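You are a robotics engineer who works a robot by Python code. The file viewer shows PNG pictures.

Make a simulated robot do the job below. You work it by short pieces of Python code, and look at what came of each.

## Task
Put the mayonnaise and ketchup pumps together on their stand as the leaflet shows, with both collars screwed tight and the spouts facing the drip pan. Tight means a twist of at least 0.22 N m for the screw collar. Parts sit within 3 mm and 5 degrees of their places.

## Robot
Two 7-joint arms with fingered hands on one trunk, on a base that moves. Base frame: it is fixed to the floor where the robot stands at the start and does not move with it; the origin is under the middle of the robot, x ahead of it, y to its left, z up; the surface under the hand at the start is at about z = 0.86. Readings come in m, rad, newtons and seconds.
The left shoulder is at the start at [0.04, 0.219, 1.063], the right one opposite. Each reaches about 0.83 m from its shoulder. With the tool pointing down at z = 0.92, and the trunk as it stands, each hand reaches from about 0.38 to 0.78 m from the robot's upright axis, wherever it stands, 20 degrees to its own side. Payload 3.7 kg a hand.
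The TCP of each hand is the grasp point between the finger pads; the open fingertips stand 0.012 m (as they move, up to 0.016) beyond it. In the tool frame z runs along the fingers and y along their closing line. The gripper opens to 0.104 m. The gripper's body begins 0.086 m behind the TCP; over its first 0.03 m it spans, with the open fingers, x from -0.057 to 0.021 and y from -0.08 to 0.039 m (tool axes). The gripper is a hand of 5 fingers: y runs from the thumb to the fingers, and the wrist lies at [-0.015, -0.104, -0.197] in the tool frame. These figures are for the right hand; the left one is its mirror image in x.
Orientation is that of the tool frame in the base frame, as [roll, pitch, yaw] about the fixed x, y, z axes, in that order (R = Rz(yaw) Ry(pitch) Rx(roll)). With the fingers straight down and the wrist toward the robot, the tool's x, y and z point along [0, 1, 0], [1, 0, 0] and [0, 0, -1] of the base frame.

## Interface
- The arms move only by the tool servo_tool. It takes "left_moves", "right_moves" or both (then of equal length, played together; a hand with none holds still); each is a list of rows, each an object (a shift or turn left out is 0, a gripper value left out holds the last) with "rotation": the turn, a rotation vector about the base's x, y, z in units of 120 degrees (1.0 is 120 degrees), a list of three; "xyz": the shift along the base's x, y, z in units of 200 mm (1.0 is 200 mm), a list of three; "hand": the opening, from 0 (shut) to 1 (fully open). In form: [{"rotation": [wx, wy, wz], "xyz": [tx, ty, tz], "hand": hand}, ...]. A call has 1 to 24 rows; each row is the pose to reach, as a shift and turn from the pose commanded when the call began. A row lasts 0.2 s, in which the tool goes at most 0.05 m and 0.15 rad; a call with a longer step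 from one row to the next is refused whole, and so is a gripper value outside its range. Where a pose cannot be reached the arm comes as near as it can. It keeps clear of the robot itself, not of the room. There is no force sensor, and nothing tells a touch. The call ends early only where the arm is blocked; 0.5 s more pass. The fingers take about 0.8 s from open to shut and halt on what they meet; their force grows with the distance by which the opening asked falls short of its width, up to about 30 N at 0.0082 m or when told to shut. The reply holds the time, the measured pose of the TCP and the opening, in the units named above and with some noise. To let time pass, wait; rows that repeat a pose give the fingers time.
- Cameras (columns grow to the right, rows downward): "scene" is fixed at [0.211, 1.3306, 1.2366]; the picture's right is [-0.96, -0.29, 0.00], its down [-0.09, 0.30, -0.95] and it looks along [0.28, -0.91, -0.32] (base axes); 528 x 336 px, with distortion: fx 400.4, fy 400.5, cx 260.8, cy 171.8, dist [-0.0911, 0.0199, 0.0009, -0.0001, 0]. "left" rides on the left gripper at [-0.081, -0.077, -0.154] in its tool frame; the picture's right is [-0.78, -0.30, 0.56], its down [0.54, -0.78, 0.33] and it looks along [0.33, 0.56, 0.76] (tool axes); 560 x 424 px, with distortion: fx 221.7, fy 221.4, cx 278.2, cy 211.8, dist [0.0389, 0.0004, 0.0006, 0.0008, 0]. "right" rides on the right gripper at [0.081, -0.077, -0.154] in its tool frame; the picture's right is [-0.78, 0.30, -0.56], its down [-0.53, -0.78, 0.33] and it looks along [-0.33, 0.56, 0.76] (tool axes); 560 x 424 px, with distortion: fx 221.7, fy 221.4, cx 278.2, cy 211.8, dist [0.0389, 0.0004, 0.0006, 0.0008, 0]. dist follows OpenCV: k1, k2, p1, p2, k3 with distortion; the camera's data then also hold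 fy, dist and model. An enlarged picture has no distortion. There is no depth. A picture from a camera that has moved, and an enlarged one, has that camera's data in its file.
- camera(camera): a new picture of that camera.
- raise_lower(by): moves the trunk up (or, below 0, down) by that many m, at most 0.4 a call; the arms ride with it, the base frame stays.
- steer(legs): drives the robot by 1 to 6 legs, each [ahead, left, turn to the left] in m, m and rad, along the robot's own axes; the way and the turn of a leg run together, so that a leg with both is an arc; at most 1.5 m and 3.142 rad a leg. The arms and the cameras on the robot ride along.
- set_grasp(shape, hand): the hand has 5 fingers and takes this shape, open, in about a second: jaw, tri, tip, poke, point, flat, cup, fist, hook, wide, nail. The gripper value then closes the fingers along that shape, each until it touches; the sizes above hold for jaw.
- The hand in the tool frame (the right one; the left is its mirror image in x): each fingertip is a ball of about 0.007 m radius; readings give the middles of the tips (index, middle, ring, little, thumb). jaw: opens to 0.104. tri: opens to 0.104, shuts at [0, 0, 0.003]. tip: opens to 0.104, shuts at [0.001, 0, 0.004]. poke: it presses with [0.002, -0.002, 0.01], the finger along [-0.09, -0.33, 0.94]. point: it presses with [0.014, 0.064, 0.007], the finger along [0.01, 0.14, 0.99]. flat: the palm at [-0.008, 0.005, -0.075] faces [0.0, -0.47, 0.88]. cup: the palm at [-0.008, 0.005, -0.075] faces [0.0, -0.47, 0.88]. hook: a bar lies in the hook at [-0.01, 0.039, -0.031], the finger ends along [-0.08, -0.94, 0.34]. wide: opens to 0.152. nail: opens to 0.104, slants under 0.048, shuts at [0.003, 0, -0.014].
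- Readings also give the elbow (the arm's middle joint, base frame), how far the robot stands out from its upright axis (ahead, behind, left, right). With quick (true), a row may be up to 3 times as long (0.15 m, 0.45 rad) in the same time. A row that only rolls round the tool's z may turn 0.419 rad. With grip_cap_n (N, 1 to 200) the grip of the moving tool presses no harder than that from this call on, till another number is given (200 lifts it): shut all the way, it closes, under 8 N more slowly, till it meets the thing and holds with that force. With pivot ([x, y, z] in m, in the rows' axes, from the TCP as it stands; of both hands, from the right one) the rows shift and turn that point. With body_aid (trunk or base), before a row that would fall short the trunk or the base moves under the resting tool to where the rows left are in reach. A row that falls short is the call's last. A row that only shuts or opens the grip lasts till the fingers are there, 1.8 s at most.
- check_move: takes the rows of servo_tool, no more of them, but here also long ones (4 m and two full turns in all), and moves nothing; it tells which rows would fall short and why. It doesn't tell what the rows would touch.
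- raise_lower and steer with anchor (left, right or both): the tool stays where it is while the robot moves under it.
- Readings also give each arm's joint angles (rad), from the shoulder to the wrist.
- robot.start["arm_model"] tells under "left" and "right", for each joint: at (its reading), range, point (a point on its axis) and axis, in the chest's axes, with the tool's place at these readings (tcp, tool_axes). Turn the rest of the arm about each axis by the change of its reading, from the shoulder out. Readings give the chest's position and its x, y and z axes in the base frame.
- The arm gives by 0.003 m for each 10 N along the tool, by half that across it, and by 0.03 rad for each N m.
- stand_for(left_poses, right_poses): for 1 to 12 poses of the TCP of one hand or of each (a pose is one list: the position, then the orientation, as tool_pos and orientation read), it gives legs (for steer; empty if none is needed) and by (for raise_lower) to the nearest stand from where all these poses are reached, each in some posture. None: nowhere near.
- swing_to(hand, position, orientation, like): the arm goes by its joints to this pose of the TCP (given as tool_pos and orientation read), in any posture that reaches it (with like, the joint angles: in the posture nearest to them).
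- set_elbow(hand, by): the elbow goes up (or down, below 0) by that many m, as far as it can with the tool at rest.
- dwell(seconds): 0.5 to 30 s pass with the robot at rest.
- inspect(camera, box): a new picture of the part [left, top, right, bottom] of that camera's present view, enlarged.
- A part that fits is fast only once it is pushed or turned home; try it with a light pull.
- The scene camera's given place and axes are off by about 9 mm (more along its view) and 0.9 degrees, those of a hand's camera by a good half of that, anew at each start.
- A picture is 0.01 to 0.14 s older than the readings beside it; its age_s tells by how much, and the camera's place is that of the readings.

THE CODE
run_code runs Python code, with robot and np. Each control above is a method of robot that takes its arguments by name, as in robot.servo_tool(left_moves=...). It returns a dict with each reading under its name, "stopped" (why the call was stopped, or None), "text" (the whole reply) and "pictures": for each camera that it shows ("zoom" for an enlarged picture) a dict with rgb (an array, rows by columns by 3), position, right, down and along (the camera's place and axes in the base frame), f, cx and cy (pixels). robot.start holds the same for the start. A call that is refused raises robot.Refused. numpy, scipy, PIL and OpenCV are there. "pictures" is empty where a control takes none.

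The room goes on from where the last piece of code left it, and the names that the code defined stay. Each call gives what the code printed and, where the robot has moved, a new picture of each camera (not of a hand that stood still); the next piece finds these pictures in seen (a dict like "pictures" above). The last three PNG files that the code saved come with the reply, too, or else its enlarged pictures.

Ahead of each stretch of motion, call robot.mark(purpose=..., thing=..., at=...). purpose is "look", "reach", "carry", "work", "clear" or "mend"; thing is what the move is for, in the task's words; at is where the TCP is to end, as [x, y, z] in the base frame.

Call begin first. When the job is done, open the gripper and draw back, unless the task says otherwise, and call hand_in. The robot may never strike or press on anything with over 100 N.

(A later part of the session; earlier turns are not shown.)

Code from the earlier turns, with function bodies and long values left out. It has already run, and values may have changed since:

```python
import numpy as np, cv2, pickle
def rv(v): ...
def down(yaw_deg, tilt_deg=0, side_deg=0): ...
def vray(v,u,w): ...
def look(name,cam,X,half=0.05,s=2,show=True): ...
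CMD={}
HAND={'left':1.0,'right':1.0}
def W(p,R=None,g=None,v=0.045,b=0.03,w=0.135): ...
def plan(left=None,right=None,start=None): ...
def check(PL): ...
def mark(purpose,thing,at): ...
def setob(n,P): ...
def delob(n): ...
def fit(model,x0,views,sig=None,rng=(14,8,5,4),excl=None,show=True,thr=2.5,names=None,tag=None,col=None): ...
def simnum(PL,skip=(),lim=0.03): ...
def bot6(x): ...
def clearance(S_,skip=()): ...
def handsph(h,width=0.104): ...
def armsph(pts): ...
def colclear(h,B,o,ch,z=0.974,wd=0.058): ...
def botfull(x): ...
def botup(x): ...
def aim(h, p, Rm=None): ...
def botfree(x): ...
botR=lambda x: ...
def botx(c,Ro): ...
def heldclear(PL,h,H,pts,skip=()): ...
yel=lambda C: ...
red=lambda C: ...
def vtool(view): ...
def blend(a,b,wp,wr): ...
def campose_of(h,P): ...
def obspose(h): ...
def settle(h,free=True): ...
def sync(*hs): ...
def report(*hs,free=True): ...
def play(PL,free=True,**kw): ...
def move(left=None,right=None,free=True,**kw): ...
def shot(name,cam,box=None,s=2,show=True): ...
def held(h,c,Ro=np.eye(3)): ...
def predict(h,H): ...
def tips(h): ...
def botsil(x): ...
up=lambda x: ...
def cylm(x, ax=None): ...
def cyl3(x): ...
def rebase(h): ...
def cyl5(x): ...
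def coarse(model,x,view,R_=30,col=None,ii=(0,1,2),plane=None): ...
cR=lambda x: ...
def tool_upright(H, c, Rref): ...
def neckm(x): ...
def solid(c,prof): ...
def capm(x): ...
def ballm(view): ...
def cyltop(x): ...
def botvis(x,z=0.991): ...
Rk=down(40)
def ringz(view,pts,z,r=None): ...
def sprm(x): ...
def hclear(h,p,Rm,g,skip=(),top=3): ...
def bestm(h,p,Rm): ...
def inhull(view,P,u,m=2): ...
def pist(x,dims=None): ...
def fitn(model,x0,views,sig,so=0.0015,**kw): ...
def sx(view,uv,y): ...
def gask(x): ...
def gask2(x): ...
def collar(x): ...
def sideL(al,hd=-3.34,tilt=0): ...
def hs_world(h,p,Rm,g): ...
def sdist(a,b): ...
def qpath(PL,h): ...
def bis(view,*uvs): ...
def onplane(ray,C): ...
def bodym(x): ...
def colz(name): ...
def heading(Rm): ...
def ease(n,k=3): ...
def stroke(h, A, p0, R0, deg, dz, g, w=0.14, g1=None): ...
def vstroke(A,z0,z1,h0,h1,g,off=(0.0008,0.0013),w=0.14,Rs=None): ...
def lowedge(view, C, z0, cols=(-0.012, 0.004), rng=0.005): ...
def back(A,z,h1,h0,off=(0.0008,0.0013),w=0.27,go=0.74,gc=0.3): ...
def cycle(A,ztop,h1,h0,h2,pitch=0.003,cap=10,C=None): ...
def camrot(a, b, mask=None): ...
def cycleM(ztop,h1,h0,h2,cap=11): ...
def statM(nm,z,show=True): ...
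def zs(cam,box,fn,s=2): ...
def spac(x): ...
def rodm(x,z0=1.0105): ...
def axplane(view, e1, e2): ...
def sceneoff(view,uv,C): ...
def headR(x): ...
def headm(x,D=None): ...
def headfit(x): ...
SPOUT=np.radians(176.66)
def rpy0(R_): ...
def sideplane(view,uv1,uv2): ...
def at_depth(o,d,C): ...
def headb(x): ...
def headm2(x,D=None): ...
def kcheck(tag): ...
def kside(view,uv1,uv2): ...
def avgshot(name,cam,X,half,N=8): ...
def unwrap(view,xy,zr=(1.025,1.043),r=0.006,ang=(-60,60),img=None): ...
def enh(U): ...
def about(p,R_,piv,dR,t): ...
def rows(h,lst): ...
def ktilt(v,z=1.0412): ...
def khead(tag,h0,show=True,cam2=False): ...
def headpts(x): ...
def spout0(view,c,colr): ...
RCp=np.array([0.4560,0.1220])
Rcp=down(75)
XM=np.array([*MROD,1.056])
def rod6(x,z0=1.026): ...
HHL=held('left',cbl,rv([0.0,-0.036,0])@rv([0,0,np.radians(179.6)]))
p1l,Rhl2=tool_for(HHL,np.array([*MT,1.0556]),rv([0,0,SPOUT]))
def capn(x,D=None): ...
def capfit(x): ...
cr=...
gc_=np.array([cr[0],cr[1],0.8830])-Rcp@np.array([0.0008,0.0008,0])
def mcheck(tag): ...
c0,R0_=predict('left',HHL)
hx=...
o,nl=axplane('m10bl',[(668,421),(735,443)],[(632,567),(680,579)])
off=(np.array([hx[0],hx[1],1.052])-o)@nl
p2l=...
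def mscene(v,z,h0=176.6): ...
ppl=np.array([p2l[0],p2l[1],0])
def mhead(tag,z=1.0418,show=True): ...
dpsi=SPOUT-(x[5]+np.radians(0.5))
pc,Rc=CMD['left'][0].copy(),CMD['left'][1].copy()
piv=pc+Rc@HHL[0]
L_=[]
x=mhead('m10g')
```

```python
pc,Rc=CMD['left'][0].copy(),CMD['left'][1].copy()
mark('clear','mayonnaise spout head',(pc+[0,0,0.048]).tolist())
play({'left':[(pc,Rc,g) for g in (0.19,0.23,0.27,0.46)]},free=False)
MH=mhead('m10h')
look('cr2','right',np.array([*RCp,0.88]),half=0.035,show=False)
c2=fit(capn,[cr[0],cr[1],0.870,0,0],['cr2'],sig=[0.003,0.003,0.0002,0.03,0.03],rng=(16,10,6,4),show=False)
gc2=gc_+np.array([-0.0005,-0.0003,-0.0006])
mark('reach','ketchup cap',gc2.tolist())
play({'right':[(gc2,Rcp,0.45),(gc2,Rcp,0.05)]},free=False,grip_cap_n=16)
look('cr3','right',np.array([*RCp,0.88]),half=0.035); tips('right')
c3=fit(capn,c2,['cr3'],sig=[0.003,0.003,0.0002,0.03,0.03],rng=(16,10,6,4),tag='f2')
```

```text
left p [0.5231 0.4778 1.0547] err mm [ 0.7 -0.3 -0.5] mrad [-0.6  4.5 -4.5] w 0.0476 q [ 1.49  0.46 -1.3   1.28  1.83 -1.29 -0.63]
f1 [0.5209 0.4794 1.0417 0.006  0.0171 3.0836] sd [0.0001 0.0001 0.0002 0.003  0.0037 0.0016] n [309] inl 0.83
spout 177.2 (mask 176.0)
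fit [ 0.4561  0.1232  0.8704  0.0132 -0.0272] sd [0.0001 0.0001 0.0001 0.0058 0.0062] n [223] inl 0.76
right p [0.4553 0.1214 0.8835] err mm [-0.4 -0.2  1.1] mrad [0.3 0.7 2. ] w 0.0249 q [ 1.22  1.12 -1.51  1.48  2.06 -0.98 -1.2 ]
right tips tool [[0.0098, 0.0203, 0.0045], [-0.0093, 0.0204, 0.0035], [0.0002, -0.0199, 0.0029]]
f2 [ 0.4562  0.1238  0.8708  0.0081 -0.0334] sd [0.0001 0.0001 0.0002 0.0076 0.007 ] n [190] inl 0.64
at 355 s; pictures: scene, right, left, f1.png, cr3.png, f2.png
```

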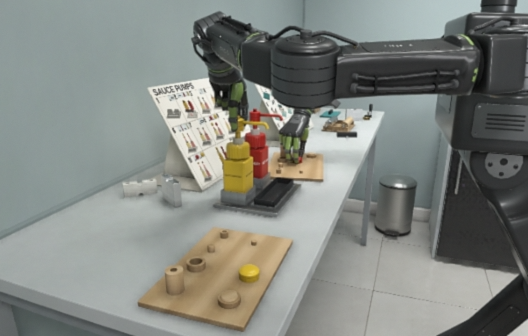

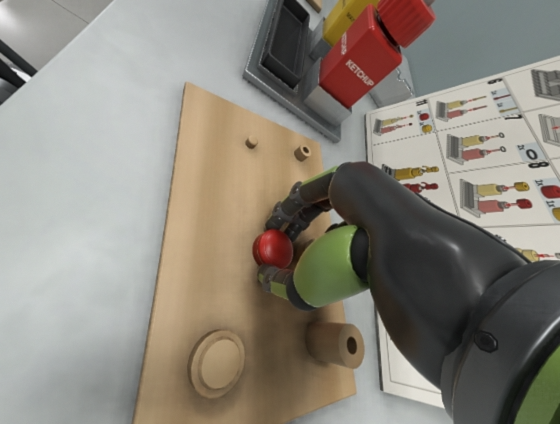

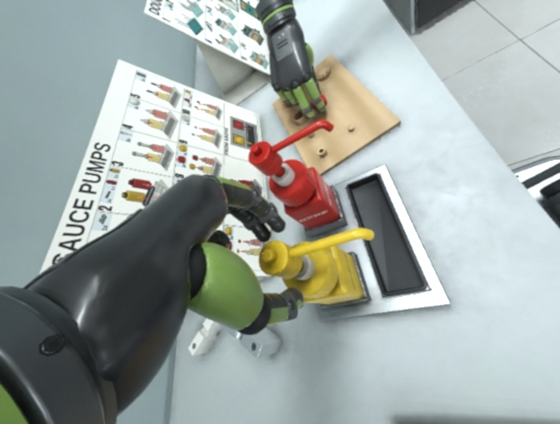

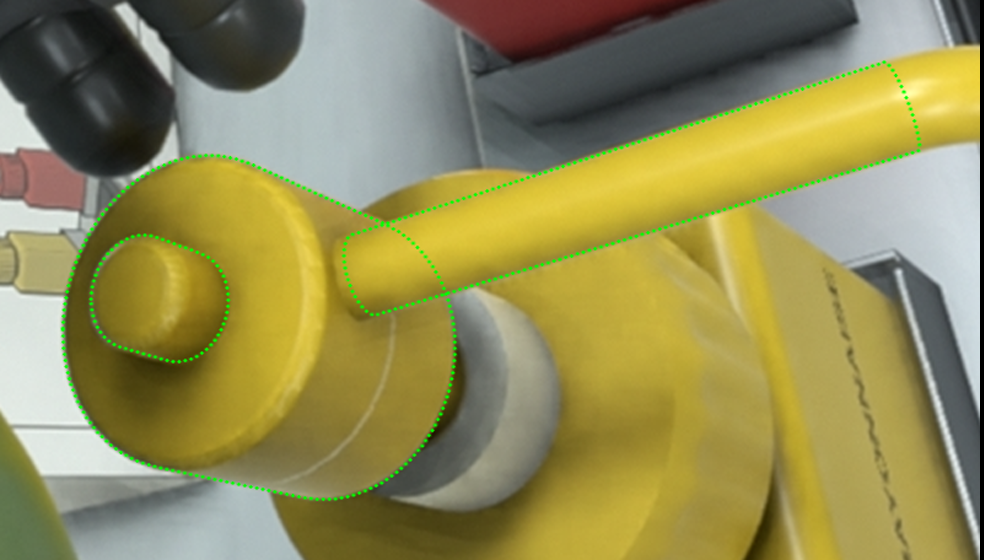

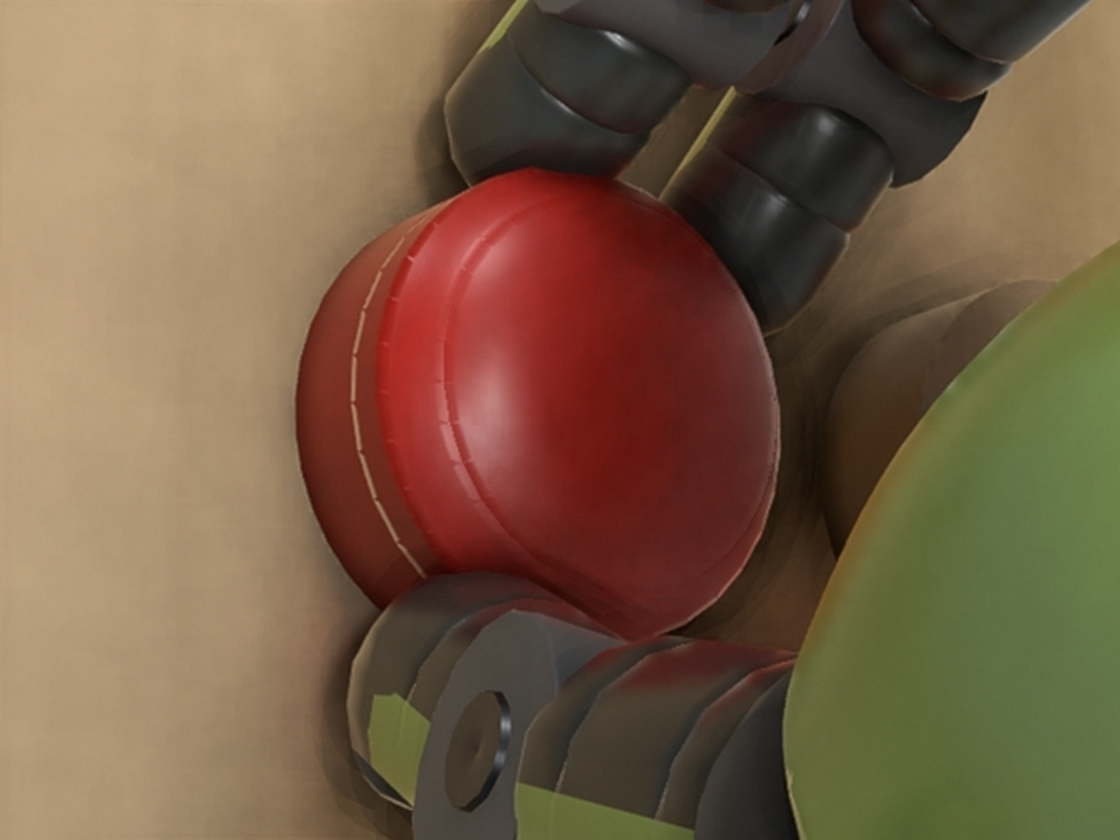

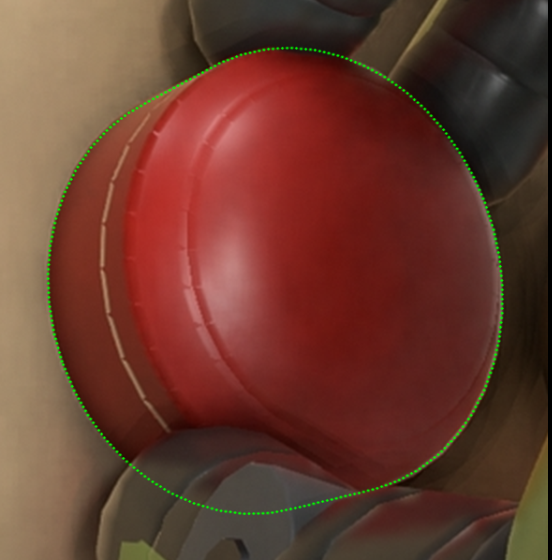

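```python
setob('mhead',headpts(MH)); delob('rcap')
def campix(h,p,R_,X):
    s=-1 if h=='left' else 1
    c=p+R_@np.array([0.081*s,-0.077,-0.154])
    if h=='left': A_=np.array([[-0.78,-0.30,0.56],[0.54,-0.78,0.33],[0.33,0.56,0.76]])
    else: A_=np.array([[-0.78,0.30,-0.56],[-0.53,-0.78,0.33],[-0.33,0.56,0.76]])
    q=A_@(R_.T@(np.array(X)-c)); x_,y_=q[0]/q[2],q[1]/q[2]; f=1+0.0389*(x_*x_+y_*y_)
    return np.round([278.2+221.7*x_*f,211.8+221.4*y_*f]),np.round(c,3)
YCp=np.array([0.3897,0.7908]); KP=np.array([0.516,0.367,1.08])
for hd in (-60,-75,-90,-100):
    for z in (0.93,0.96,0.99):
        print(hd,z,campix('left',np.array([*YCp,z]),down(hd),KP),end=' | ')
    print(bestm('left',np.array([*YCp,0.883]),down(hd)),hclear('left',np.array([*YCp,0.883]),down(hd),0.5,skip=('ycap',),top=1))
```

```text
-60 0.93 (array([ 163., -138.]), array([0.281, 0.817, 1.084])) | -60 0.96 (array([187., -99.]), array([0.281, 0.817, 1.114])) | -60 0.99 (array([206., -66.]), array([0.281, 0.817, 1.144])) | 0.82 [('ycup', 0.0419)]
-75 0.93 (array([114., -45.]), array([0.292, 0.844, 1.084])) | -75 0.96 (array([138., -18.]), array([0.292, 0.844, 1.114])) | -75 0.99 (array([158.,   4.]), array([0.292, 0.844, 1.144])) | 0.86 [('ycup', 0.0434)]
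-90 0.93 (array([72., 28.]), array([0.309, 0.868, 1.084])) | -90 0.96 (array([97., 47.]), array([0.309, 0.868, 1.114])) | -90 0.99 (array([119.,  63.]), array([0.309, 0.868, 1.144])) | 0.75 [('ycup', 0.0486)]
-100 0.93 (array([47., 72.]), array([0.323, 0.881, 1.084])) | -100 0.96 (array([73., 87.]), array([0.323, 0.881, 1.114])) | -100 0.99 (array([ 95., 101.]), array([0.323, 0.881, 1.144])) | 0.68 [('ycup', 0.0523)]
at 355 s; pictures: none, as the robot has not moved
```

```python
pc,Rc=CMD['left'][0].copy(),CMD['left'][1].copy()
Rcl=down(-90)
PLl=plan(left=[W(pc+[0,0,0.05],Rc,0.46,v=0.025,b=0.012),W([0.48,0.60,1.10],down(-86),0.5,b=0.05),W([*YCp,1.02],Rcl,0.5,b=0.05),W([*YCp,0.95],Rcl,0.5,v=0.03)])['left']
PLr=plan(right=[W(gc2+[0,0,0.012],Rcp,v=0.005,b=0.003),W(gc2+[0,0,0.035],Rcp,v=0.01)])['right']
n_=max(len(PLl),len(PLr)); PL={'left':PLl+[PLl[-1]]*(n_-len(PLl)),'right':[(gc2,Rcp,HAND['right'])]*(n_-len(PLr))+PLr}
print(len(PLl),len(PLr)); simnum(PL)
mark('reach','mayonnaise cap',[*YCp,0.95])
play(PL)
look('cr4','right',np.array([*RCp,0.915]),half=0.035); tips('right')
look('cl1','left',np.array([*YCp,0.88]),half=0.035)
```

```text
14 5
left err 0.0000 [ 1.12  1.29 -1.22  1.54  2.1  -1.36 -1.44] [0.116 0.942 1.176] {('hand', 'mrod'): (0.018, 0), ('hand', 'mhead'): (0.008, 0)}
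right err 0.0001 [ 1.29  1.14 -1.5   1.52  2.05 -1.03 -1.13] [ 0.17  -0.075  1.172] {('hand', 'rcup'): (0.012, 8)}
left p [0.3902 0.7912 0.9497] err mm [ 1.3  0.9 -0.7] mrad [-1.8 -1.6  1.5] w 0.0507 q [ 1.15  1.29 -1.25  1.55  2.1  -1.36 -1.43]
right p [0.4553 0.1218 0.9174] err mm [-0.9  0.6  0.1] mrad [-0.6  0.9  1.5] w 0.0234 q [ 1.31  1.15 -1.52  1.52  2.07 -1.03 -1.15]
right tips tool [[0.0093, 0.0185, 0.0041], [-0.008, 0.0185, 0.0047], [-0.0012, -0.0207, 0.0022]]
at 359 s; pictures: scene, right, left, cr4.png, cl1.png
```

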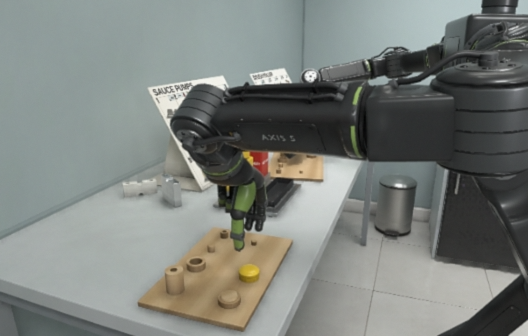

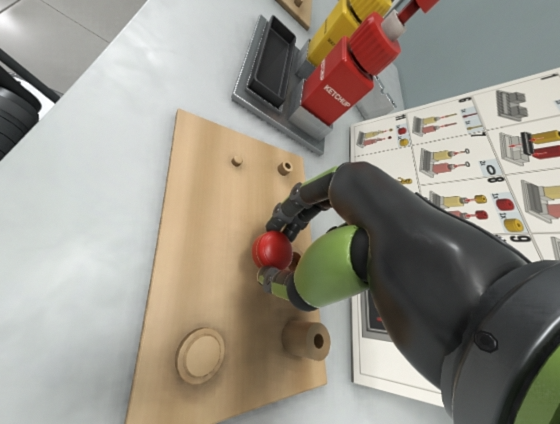

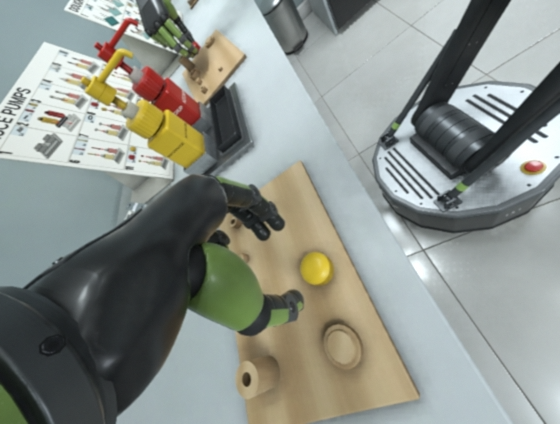

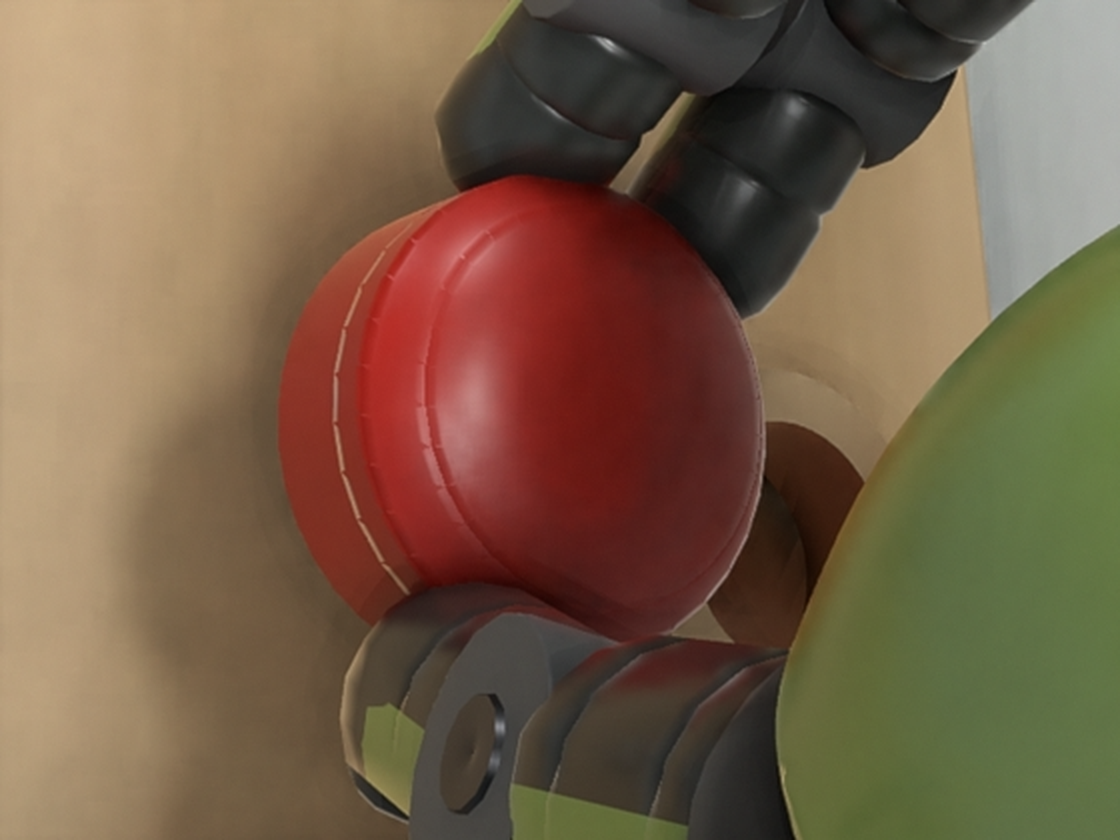

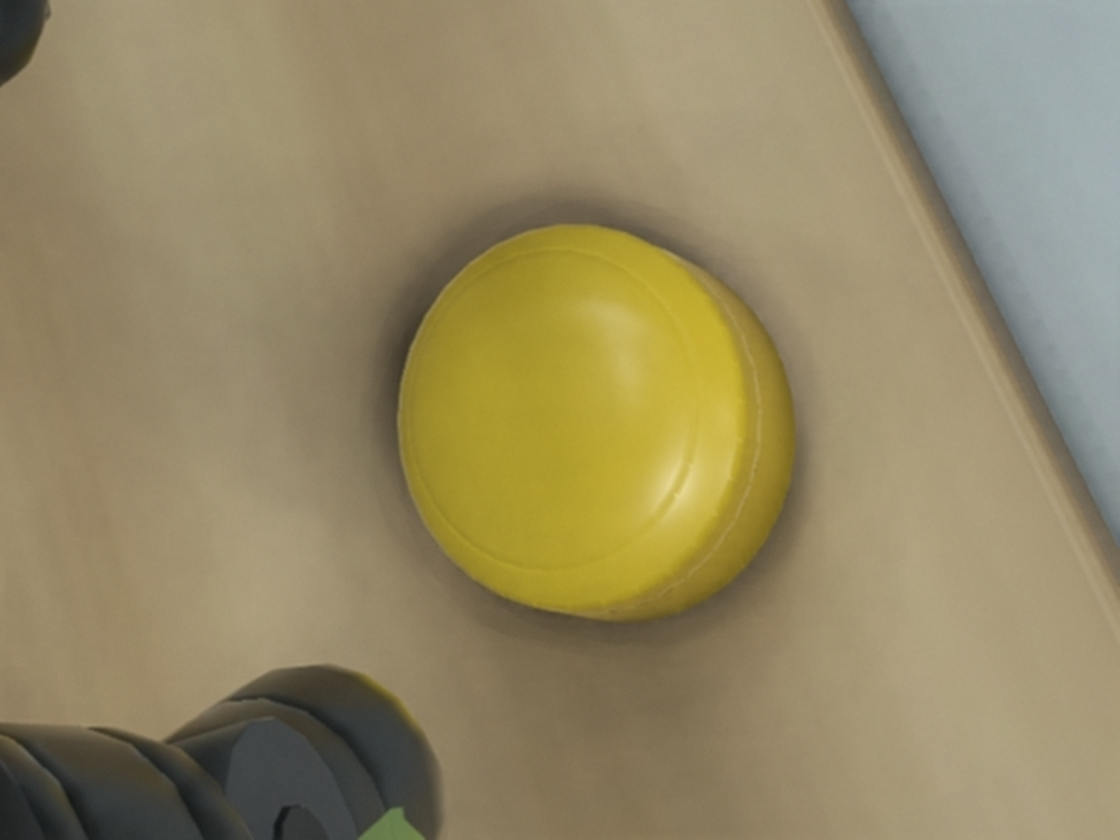

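```python
look('cr4l','left',np.array([*RCp,0.912]),half=0.04)
c4=fit(capn,[0.4558,0.123,0.9042,0,-0.02],['cr4'],sig=[0.003,0.003,0.0003,0.05,0.05],rng=(16,10,6,4),tag='f2')
cyl_=fit(capn,[*YCp,0.870,0,0],['cl1'],sig=[0.003,0.003,0.0001,0.001,0.001],rng=(24,12,6,4),show=False)
```

```text
f2 [ 0.4561  0.1232  0.9045  0.0563 -0.0217] sd [0.0001 0.0001 0.0002 0.0075 0.0077] n [191] inl 0.72
fit [ 0.3884  0.7899  0.8701 -0.0001 -0.0001] sd [0.     0.     0.0001 0.001  0.001 ] n [178] inl 0.78
at 359 s; pictures: cr4l.png, f2.png
```

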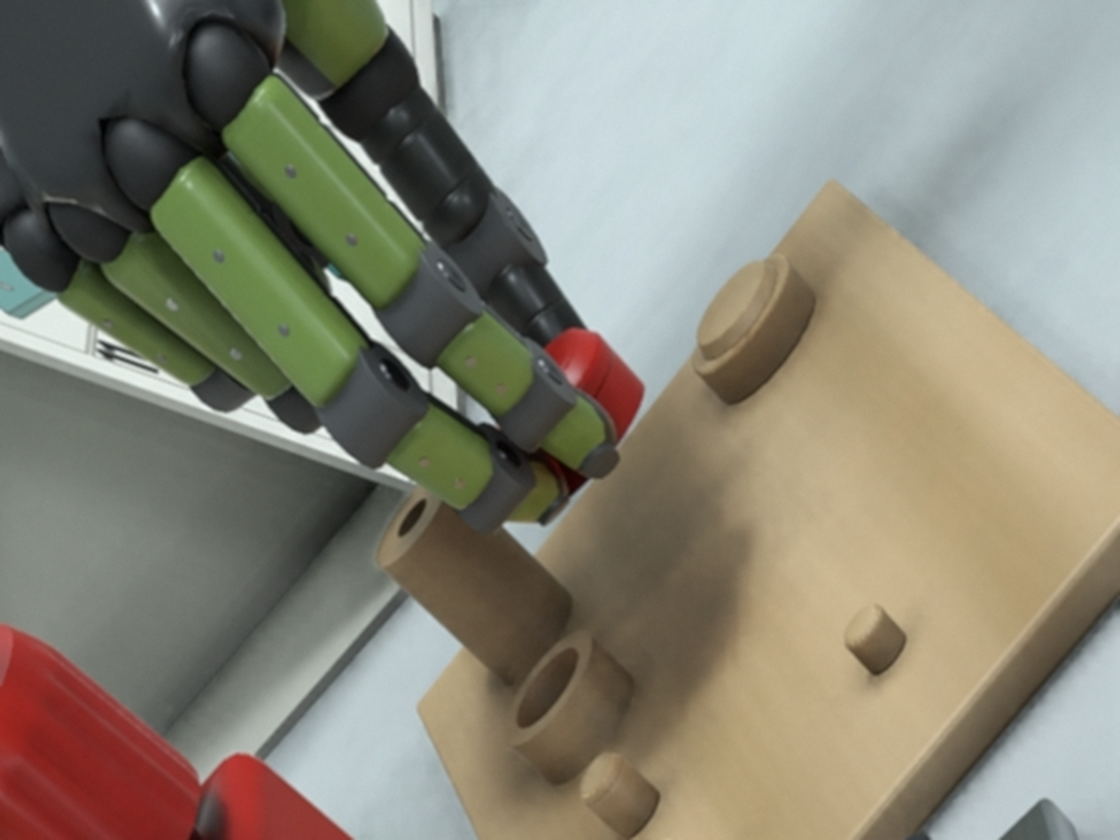

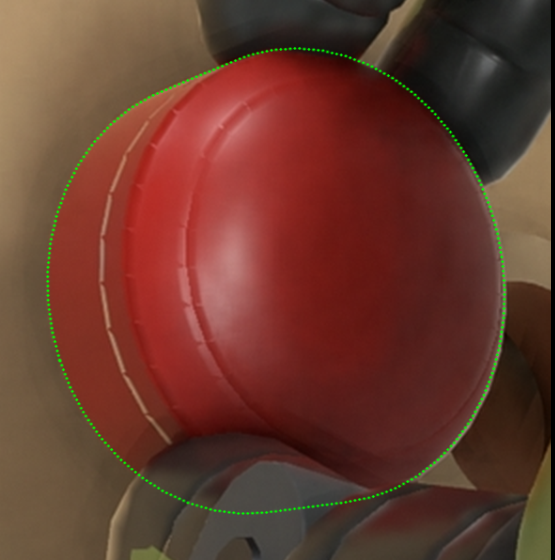

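```python
HCP=held('right',np.array([c4[0]-0.0004,c4[1]-0.0003,0.9043]),rv([0.043,0.005,0])); print(HCP[0])
KPG=np.array([0.5170,0.3665])
pcap,Rcap=tool_upright(HCP,np.array([*KPG,1.0865]),Rk); print(pcap,heading(Rcap),Rcap[:,2])
p0_=CMD['right'][0].copy()
PL=plan(right=[W([0.475,0.19,1.09],down(60),v=0.035,b=0.07),W(pcap+[-0.006,-0.03,0.012],Rcap,v=0.035,b=0.02),W(pcap,Rcap,v=0.018)])
print([np.round(p,3).tolist() for p,_,_ in PL['right']]); check(PL); simnum(PL)
mark('carry','ketchup cap',pcap.tolist())
play(PL)
XC=np.array([*KPG,1.08])
def ccheck(tag,dz=0):
    look(tag+'r','right',XC+[-0.006,0,dz-0.004],half=0.042); look(tag+'l','left',XC+[0,0,dz],half=0.04)
ccheck('k11'); print(predict('right',HCP)[0])
```

```text
[-0.0001  0.0011  0.0131]
[0.5164 0.3663 1.0997] 39.98200112962539 [-0.0214 -0.038  -0.999 ]
[[0.457, 0.126, 0.929], [0.46, 0.137, 0.957], [0.463, 0.149, 0.987], [0.467, 0.161, 1.018], [0.471, 0.176, 1.048], [0.476, 0.196, 1.073], [0.483, 0.224, 1.09], [0.491, 0.255, 1.1], [0.498, 0.286, 1.104], [0.506, 0.318, 1.109], [0.511, 0.34, 1.109], [0.514, 0.356, 1.104], [0.516, 0.366, 1.1]]
13 rows: every row is in reach
right err 0.0000 [ 1.8   0.58 -1.6   1.64  1.51 -1.1   0.42] [0.294 0.049 1.273] {('hand', 'khead'): (0.012, 12)}
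right p [0.5161 0.3668 1.0999] err mm [-0.8  1.3  0.5] mrad [-2.7  1.9  2.8] w 0.0229 q [ 1.81  0.59 -1.6   1.65  1.53 -1.1   0.41]
[0.5167 0.367  1.0867]
at 363 s; pictures: scene, right, k11r.png, k11l.png
```

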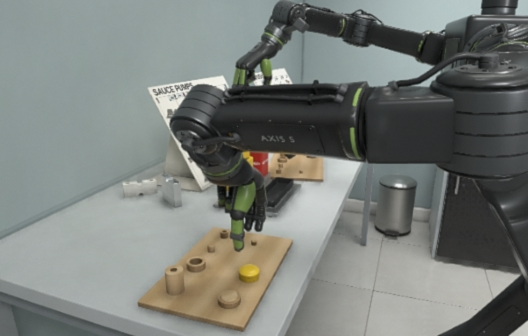

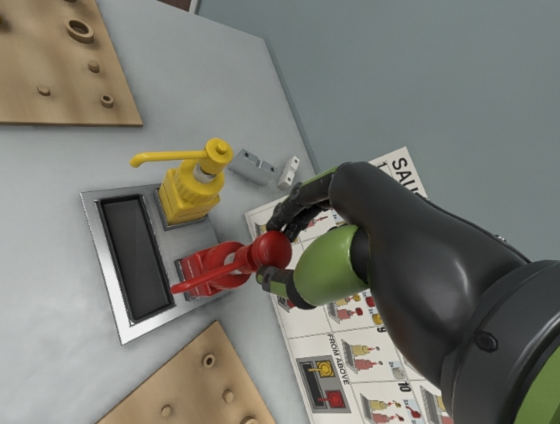

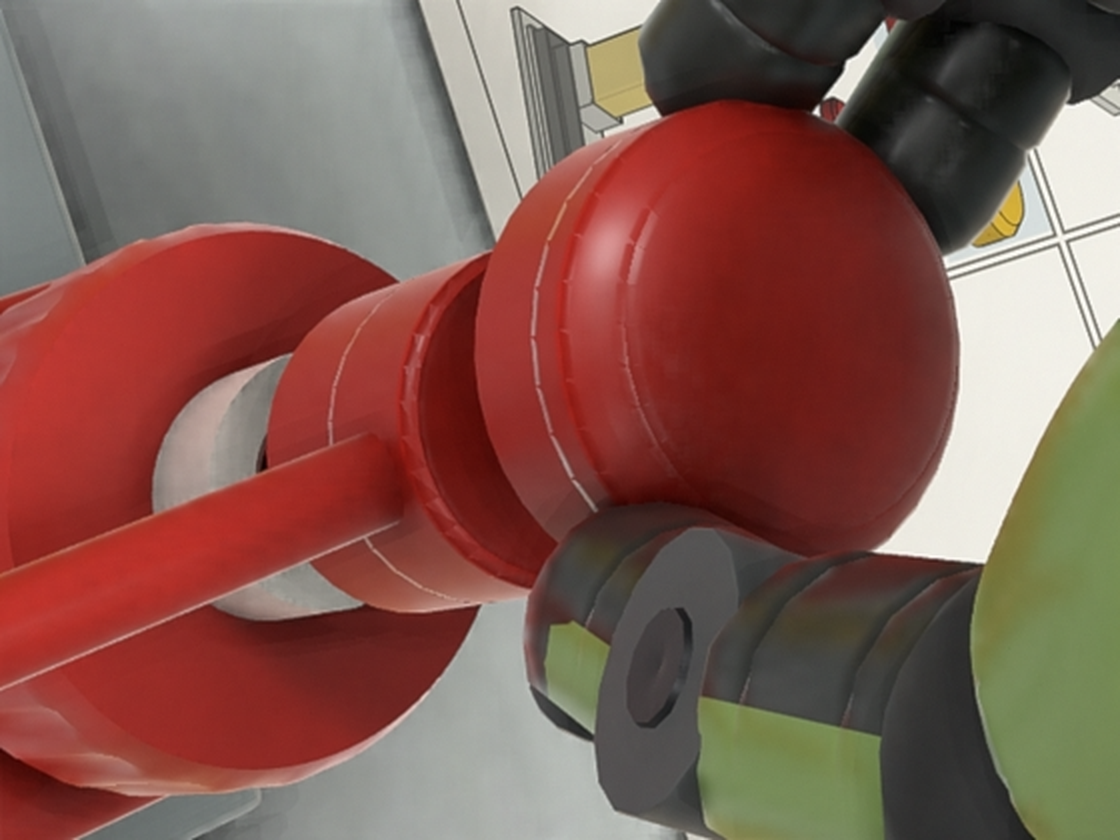

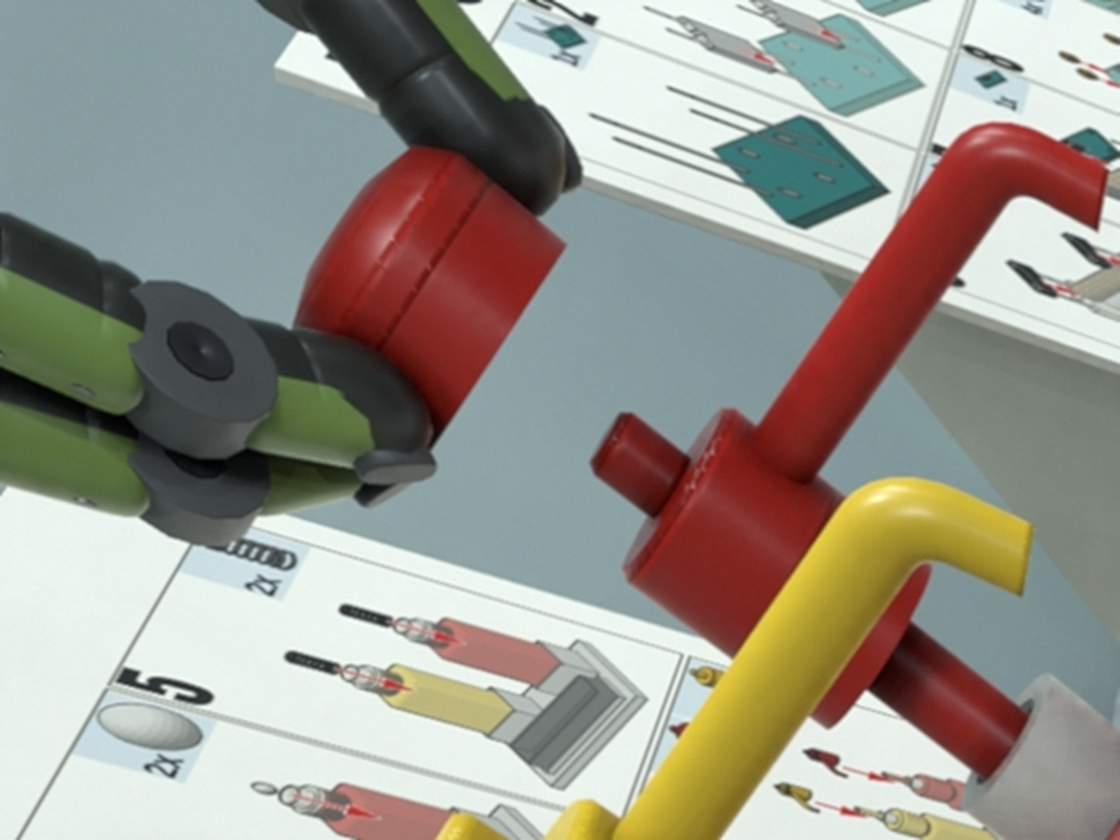

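```python
c0,R0_=predict('right',HCP)
def pair(tag,zc,show=True):
    cR_=fit(capn,[*c0[:2],zc,0.0,-0.02],[tag+'r'],sig=[0.003,0.003,0.0003,0.05,0.05],rng=(16,10,6,4),tag='f1',show=show)
    hR_=fit(lambda x:[headm(x)[0],headm(x)[2]],[0.5172,0.3662,1.042,0,0.01,np.radians(176.6)],[tag+'r'],sig=[0.003,0.003,0.0003,0.01,0.01,0.05],rng=(16,10,6,4),tag='f2',show=show)
    o=np.array(vray(tag+'r',500,400)[0]); d=hR_[:2]-o[:2]; d/=np.linalg.norm(d); nR=np.array([-d[1],d[0]])
    pegR=hR_[:3]+headR(hR_)@[0,0,0.034]
    print('R: n',nR,'off mm %.2f'%((cR_[:2]-pegR[:2])@nR*1e3),'along %.2f'%((cR_[:2]-pegR[:2])@d*1e3),'cap tilt n %.3f'%(np.array([cR_[4],-cR_[3]])@nR),'spout %.1f'%np.degrees(hR_[5]))
    return cR_,hR_,nR
cR_,hR_,nR=pair('k11',1.0867)
C_=np.array([0.517,0.3665,1.07])
o1,d1=sideplane('k11l',(624,412),(590,463)); pg_=at_depth(o1,d1,C_); uL=np.array([-d1[1],d1[0]]); uL/=np.linalg.norm(uL)
e1=at_depth(*vray('k11l',566,244),C_); e2=at_depth(*vray('k11l',436,437),C_); e0=at_depth(*vray('k11l',457,152),C_)
print('peg',pg_,'uL',uL,'corner',e1,'lat off mm',((e1-pg_)[:2]@uL+0.017)*1e3,'bottom dir',(e2-e1)/np.linalg.norm(e2-e1),'side',(e0-e1)/np.linalg.norm(e0-e1))
hh=kside('k11l',(727,408),(624,568)); print('head top',hh,(hh-pg_)[:2]@uL)
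cL_=fit(capn,[*(e1[:2]+0.017*uL),e1[2],0,0],['k11l'],sig=[0.001,0.001,0.002,0.03,0.03],rng=(12,8,6,4),tag='f3'); print('L off',(cL_[:2]-pg_[:2])@uL*1e3,'tilt',np.array([cL_[4],-cL_[3]])@uL)
```

```text
f1 [ 0.5169  0.3677  1.0869  0.0283 -0.034 ] sd [0.0001 0.     0.0002 0.0066 0.0075] n [186] inl 0.88
f2 [0.5162 0.366  1.0423 0.0097 0.0279 3.0711] sd [0.0001 0.0001 0.0003 0.0041 0.0072 0.0018] n [227] inl 0.57
R: n [0.1773 0.9842] off mm 1.88 along -0.54 cap tilt n -0.034 spout 176.0
peg [0.5146 0.3655 1.0747] uL [0.9231 0.3845] corner [0.499  0.3596 1.0871] lat off mm 0.2890465724231135 bottom dir [0.9267 0.3745 0.0295] side [-0.0315 -0.0107  0.9994]
head top [0.5145 0.3654 1.0667] -0.00019226666069937218
f3 [ 0.5144  0.366   1.0871  0.0103 -0.016 ] sd [0.0003 0.0008 0.0001 0.0102 0.0096] n [86] inl 0.57
L off -0.016147617197294125 tilt -0.01876443157986754
at 363 s; pictures: f1.png, f2.png, f3.png
```

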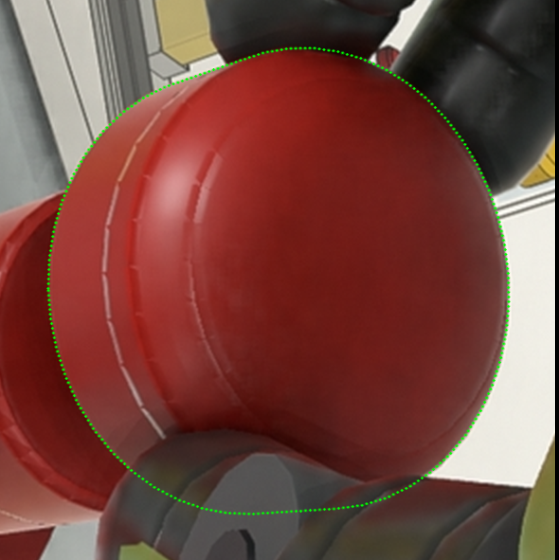

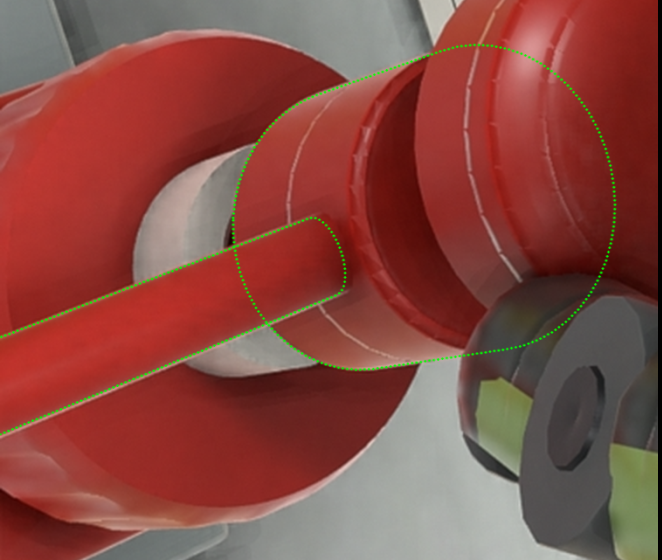

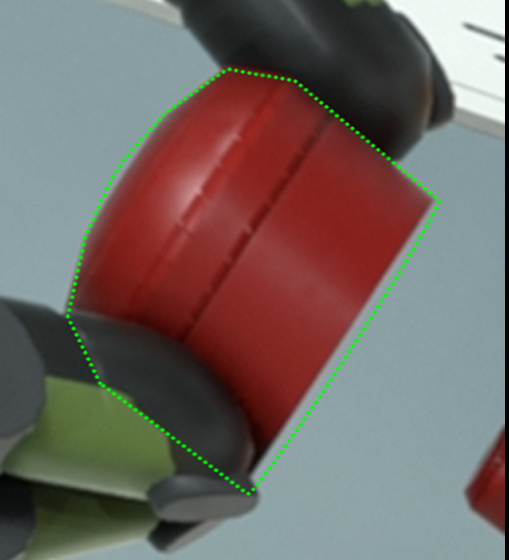

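```python
cb=np.array([cR_[0],cR_[1],1.0872])
HCP=held('right',cb,rv([0.035,-0.018,0]))
CT=cb[:2]+np.array([0.0006,-0.0019])
p1,Rcap=tool_upright(HCP,np.array([*CT,1.0773]),Rk); print(p1,heading(Rcap),Rcap[:,2])
mark('carry','ketchup cap',(p1-[0,0,0.0105]).tolist())
move(right=[W(p1,Rcap,v=0.004)])
ccheck('k11b',-0.004); c0,R0_=predict('right',HCP); print(c0,CT)
cR_,hR_,nR=pair('k11b',c0[2],show=False)
```

```text
[0.5169 0.3654 1.09  ] 39.92867960458838 [-0.0409 -0.075  -0.9963]
right p [0.517  0.3651 1.0903] err mm [ 0.2 -0.6  0.8] mrad [ 0.3 -0.7  2.9] w 0.0228 q [ 1.8   0.57 -1.62  1.62  1.53 -1.12  0.4 ]
[0.5176 0.3655 1.0776] [0.5175 0.3658]
f1 [ 0.5175  0.3655  1.0777 -0.0046 -0.0082] sd [0.0001 0.     0.0002 0.0065 0.0072] n [185] inl 0.86
f2 [0.5158 0.3671 1.0423 0.007  0.0269 3.0706] sd [0.0001 0.0001 0.0003 0.004  0.0082 0.002 ] n [227] inl 0.61
R: n [0.2081 0.9781] off mm -1.17 along 1.03 cap tilt n 0.003 spout 175.9
at 364 s; pictures: scene, right, k11br.png, k11bl.png
```

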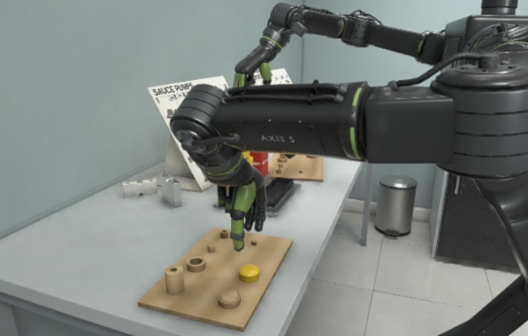

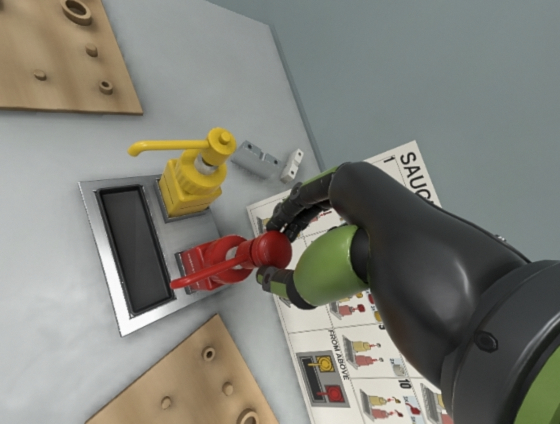

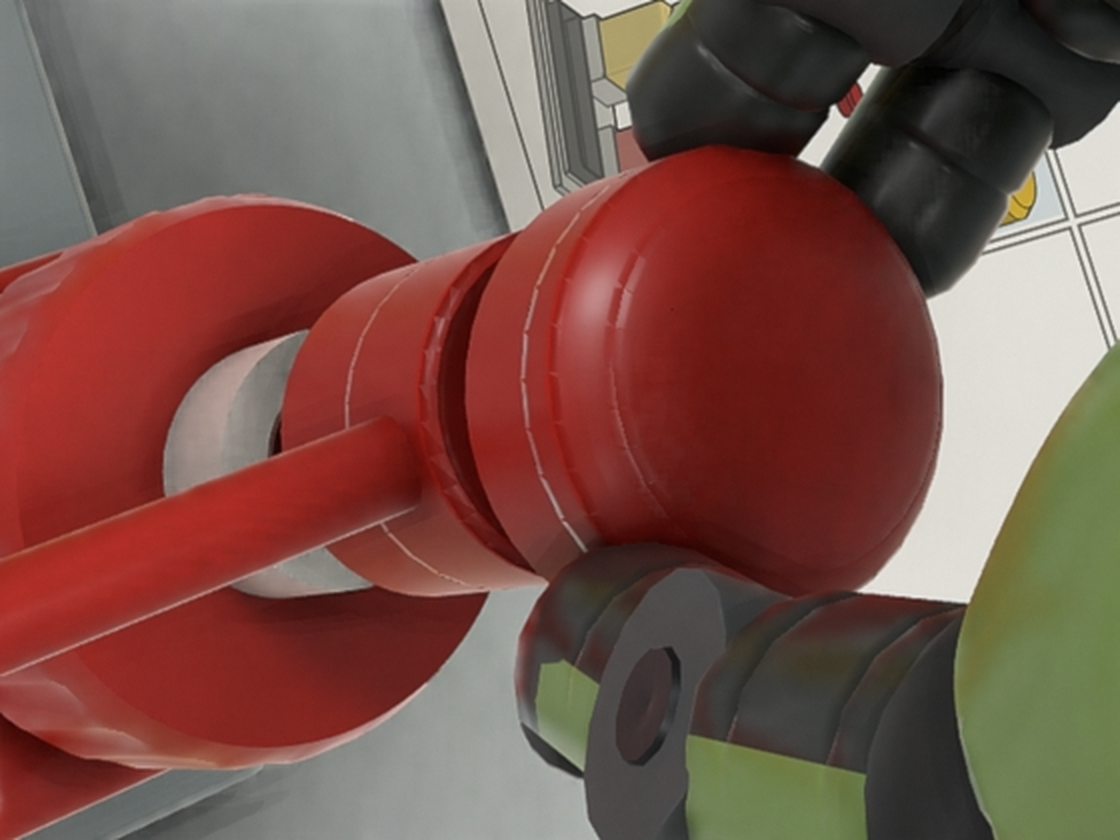

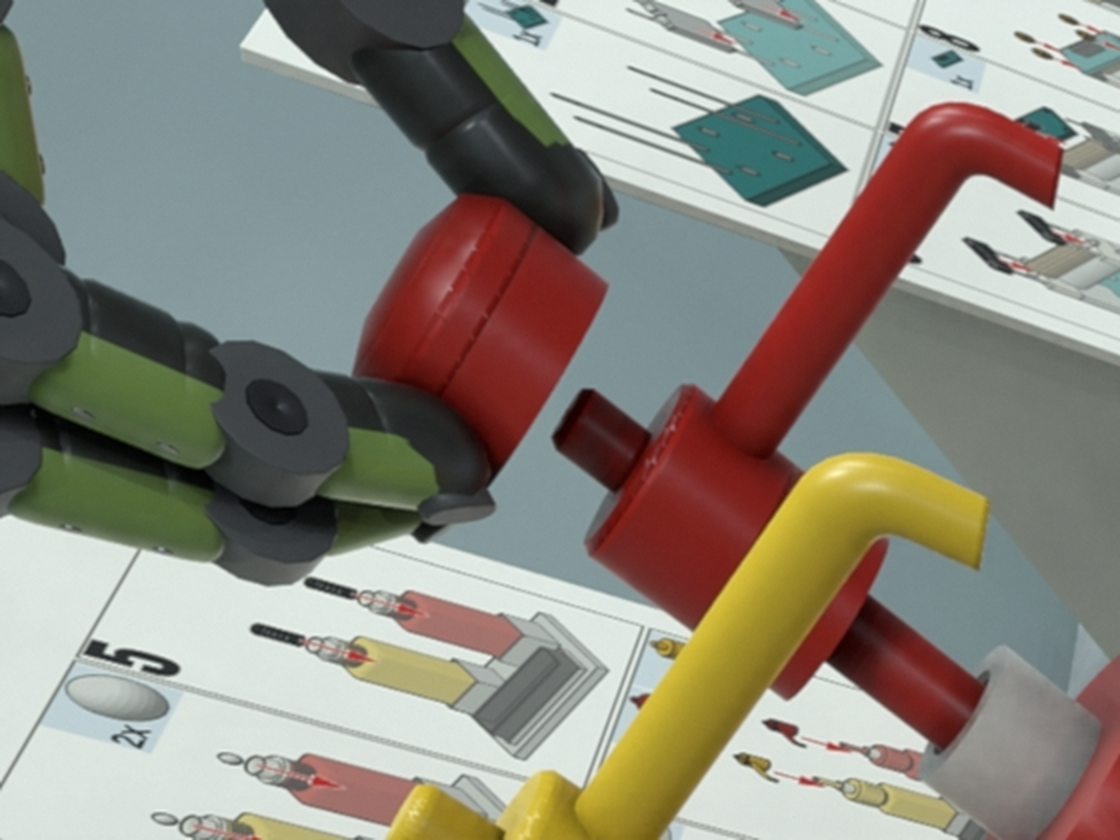

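```python
o1,d1=sideplane('k11bl',(589,388),(554,440)); pg_=at_depth(o1,d1,C_)
e1=at_depth(*vray('k11bl',608,285),C_); offL=(e1-pg_)[:2]@uL+0.017; print('L off mm',offL*1e3,'gap',e1[2]-pg_[2])
o,n_=axplane('k11br',[(400,269),(515,234)],[(460,596),(545,584)])
offR=(np.array([cR_[0],cR_[1],1.075])-o)@n_*np.sign(n_[1]); print('R off mm',offR*1e3,n_)
offR=(offR-0.00117)/2
dxy=-np.linalg.solve(np.array([nR,uL]),np.array([offR,offL])); print(dxy*1e3)
p2=p1+np.array([*dxy,0])
mark('work','ketchup cap',(p2-[0,0,0.0105]).tolist())
move(right=[W(p2-[0,0,0.001],Rcap,v=0.002,b=0.0003),W(p2-[0,0,0.011],Rcap,v=0.0025)],free=False)
ccheck('k11c',-0.004); print(predict('right',HCP)[0])
```

```text
L off mm 0.25266611580892356 gap 0.0034598611315559413
R off mm -1.2628392978942646 [-0.1975 -0.9803  0.0064]
[-0.8686  1.4285]
right p [0.5164 0.3663 1.0807] err mm [ 0.4 -0.6  1.7] mrad [0.9 0.4 3. ] w 0.0229 q [ 1.78  0.57 -1.62  1.64  1.51 -1.1   0.41]
[0.5171 0.3666 1.068 ]
at 365 s; pictures: scene, right, k11cr.png, k11cl.png
```

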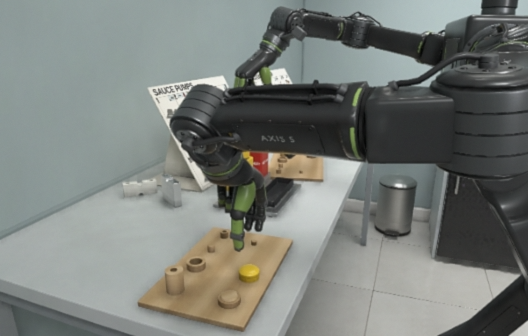

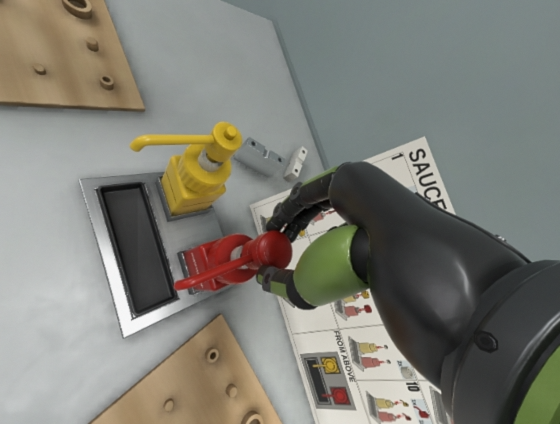

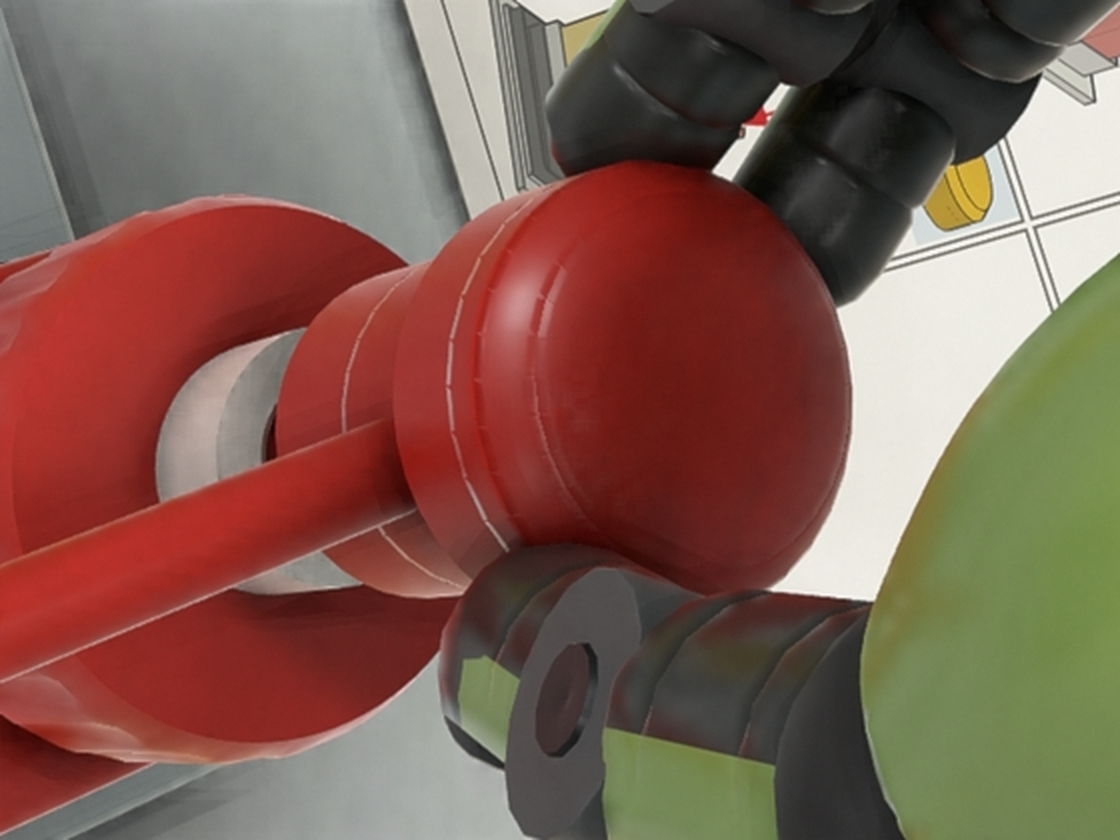

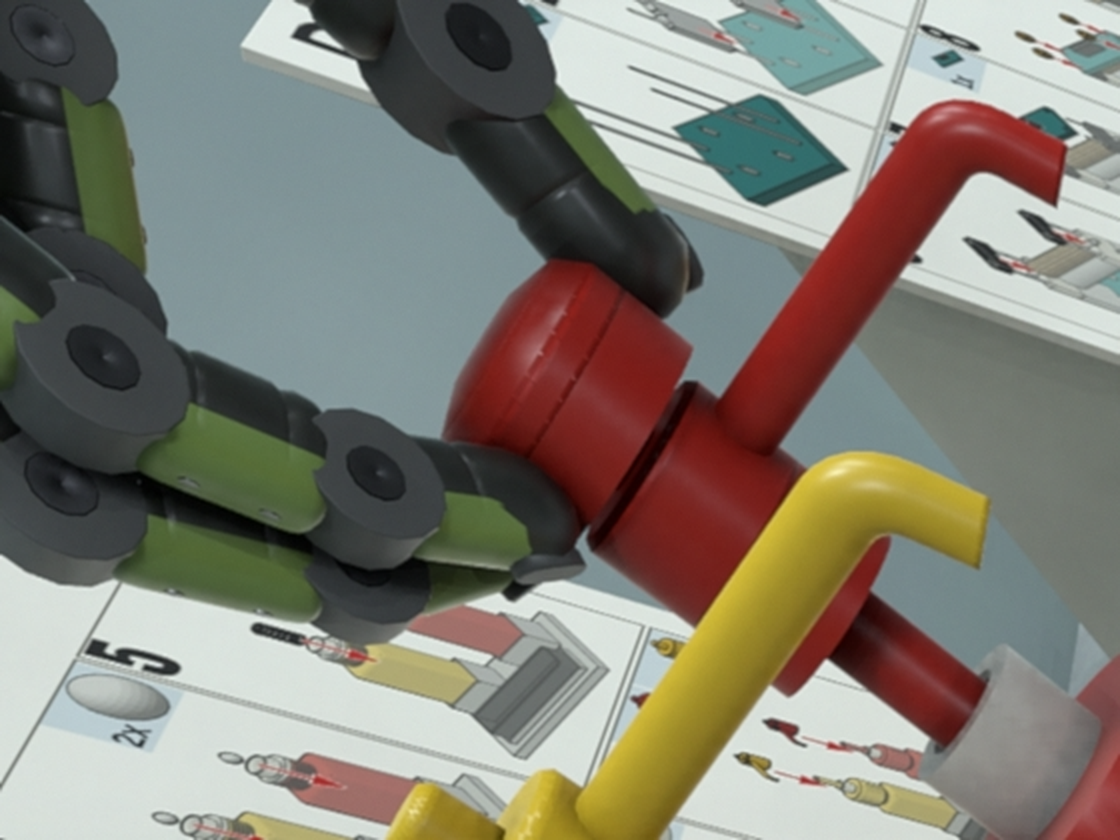

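```python
play({'right':[(p2-[0,0,z],Rcap,HAND['right']) for z in (0.013,0.015,0.017,0.0185)]},free=False)
ccheck('k11d',-0.004); print(predict('right',HCP)[0])
```

```text
right p [0.5159 0.3685 1.0784] err mm [-0.2  1.7  6.8] mrad [ 6.  -4.4  1.3] w 0.0229 q [ 1.78  0.57 -1.62  1.64  1.5  -1.09  0.42]
[0.5166 0.3689 1.0656]
at 366 s; pictures: scene, k11dr.png, k11dl.png
```

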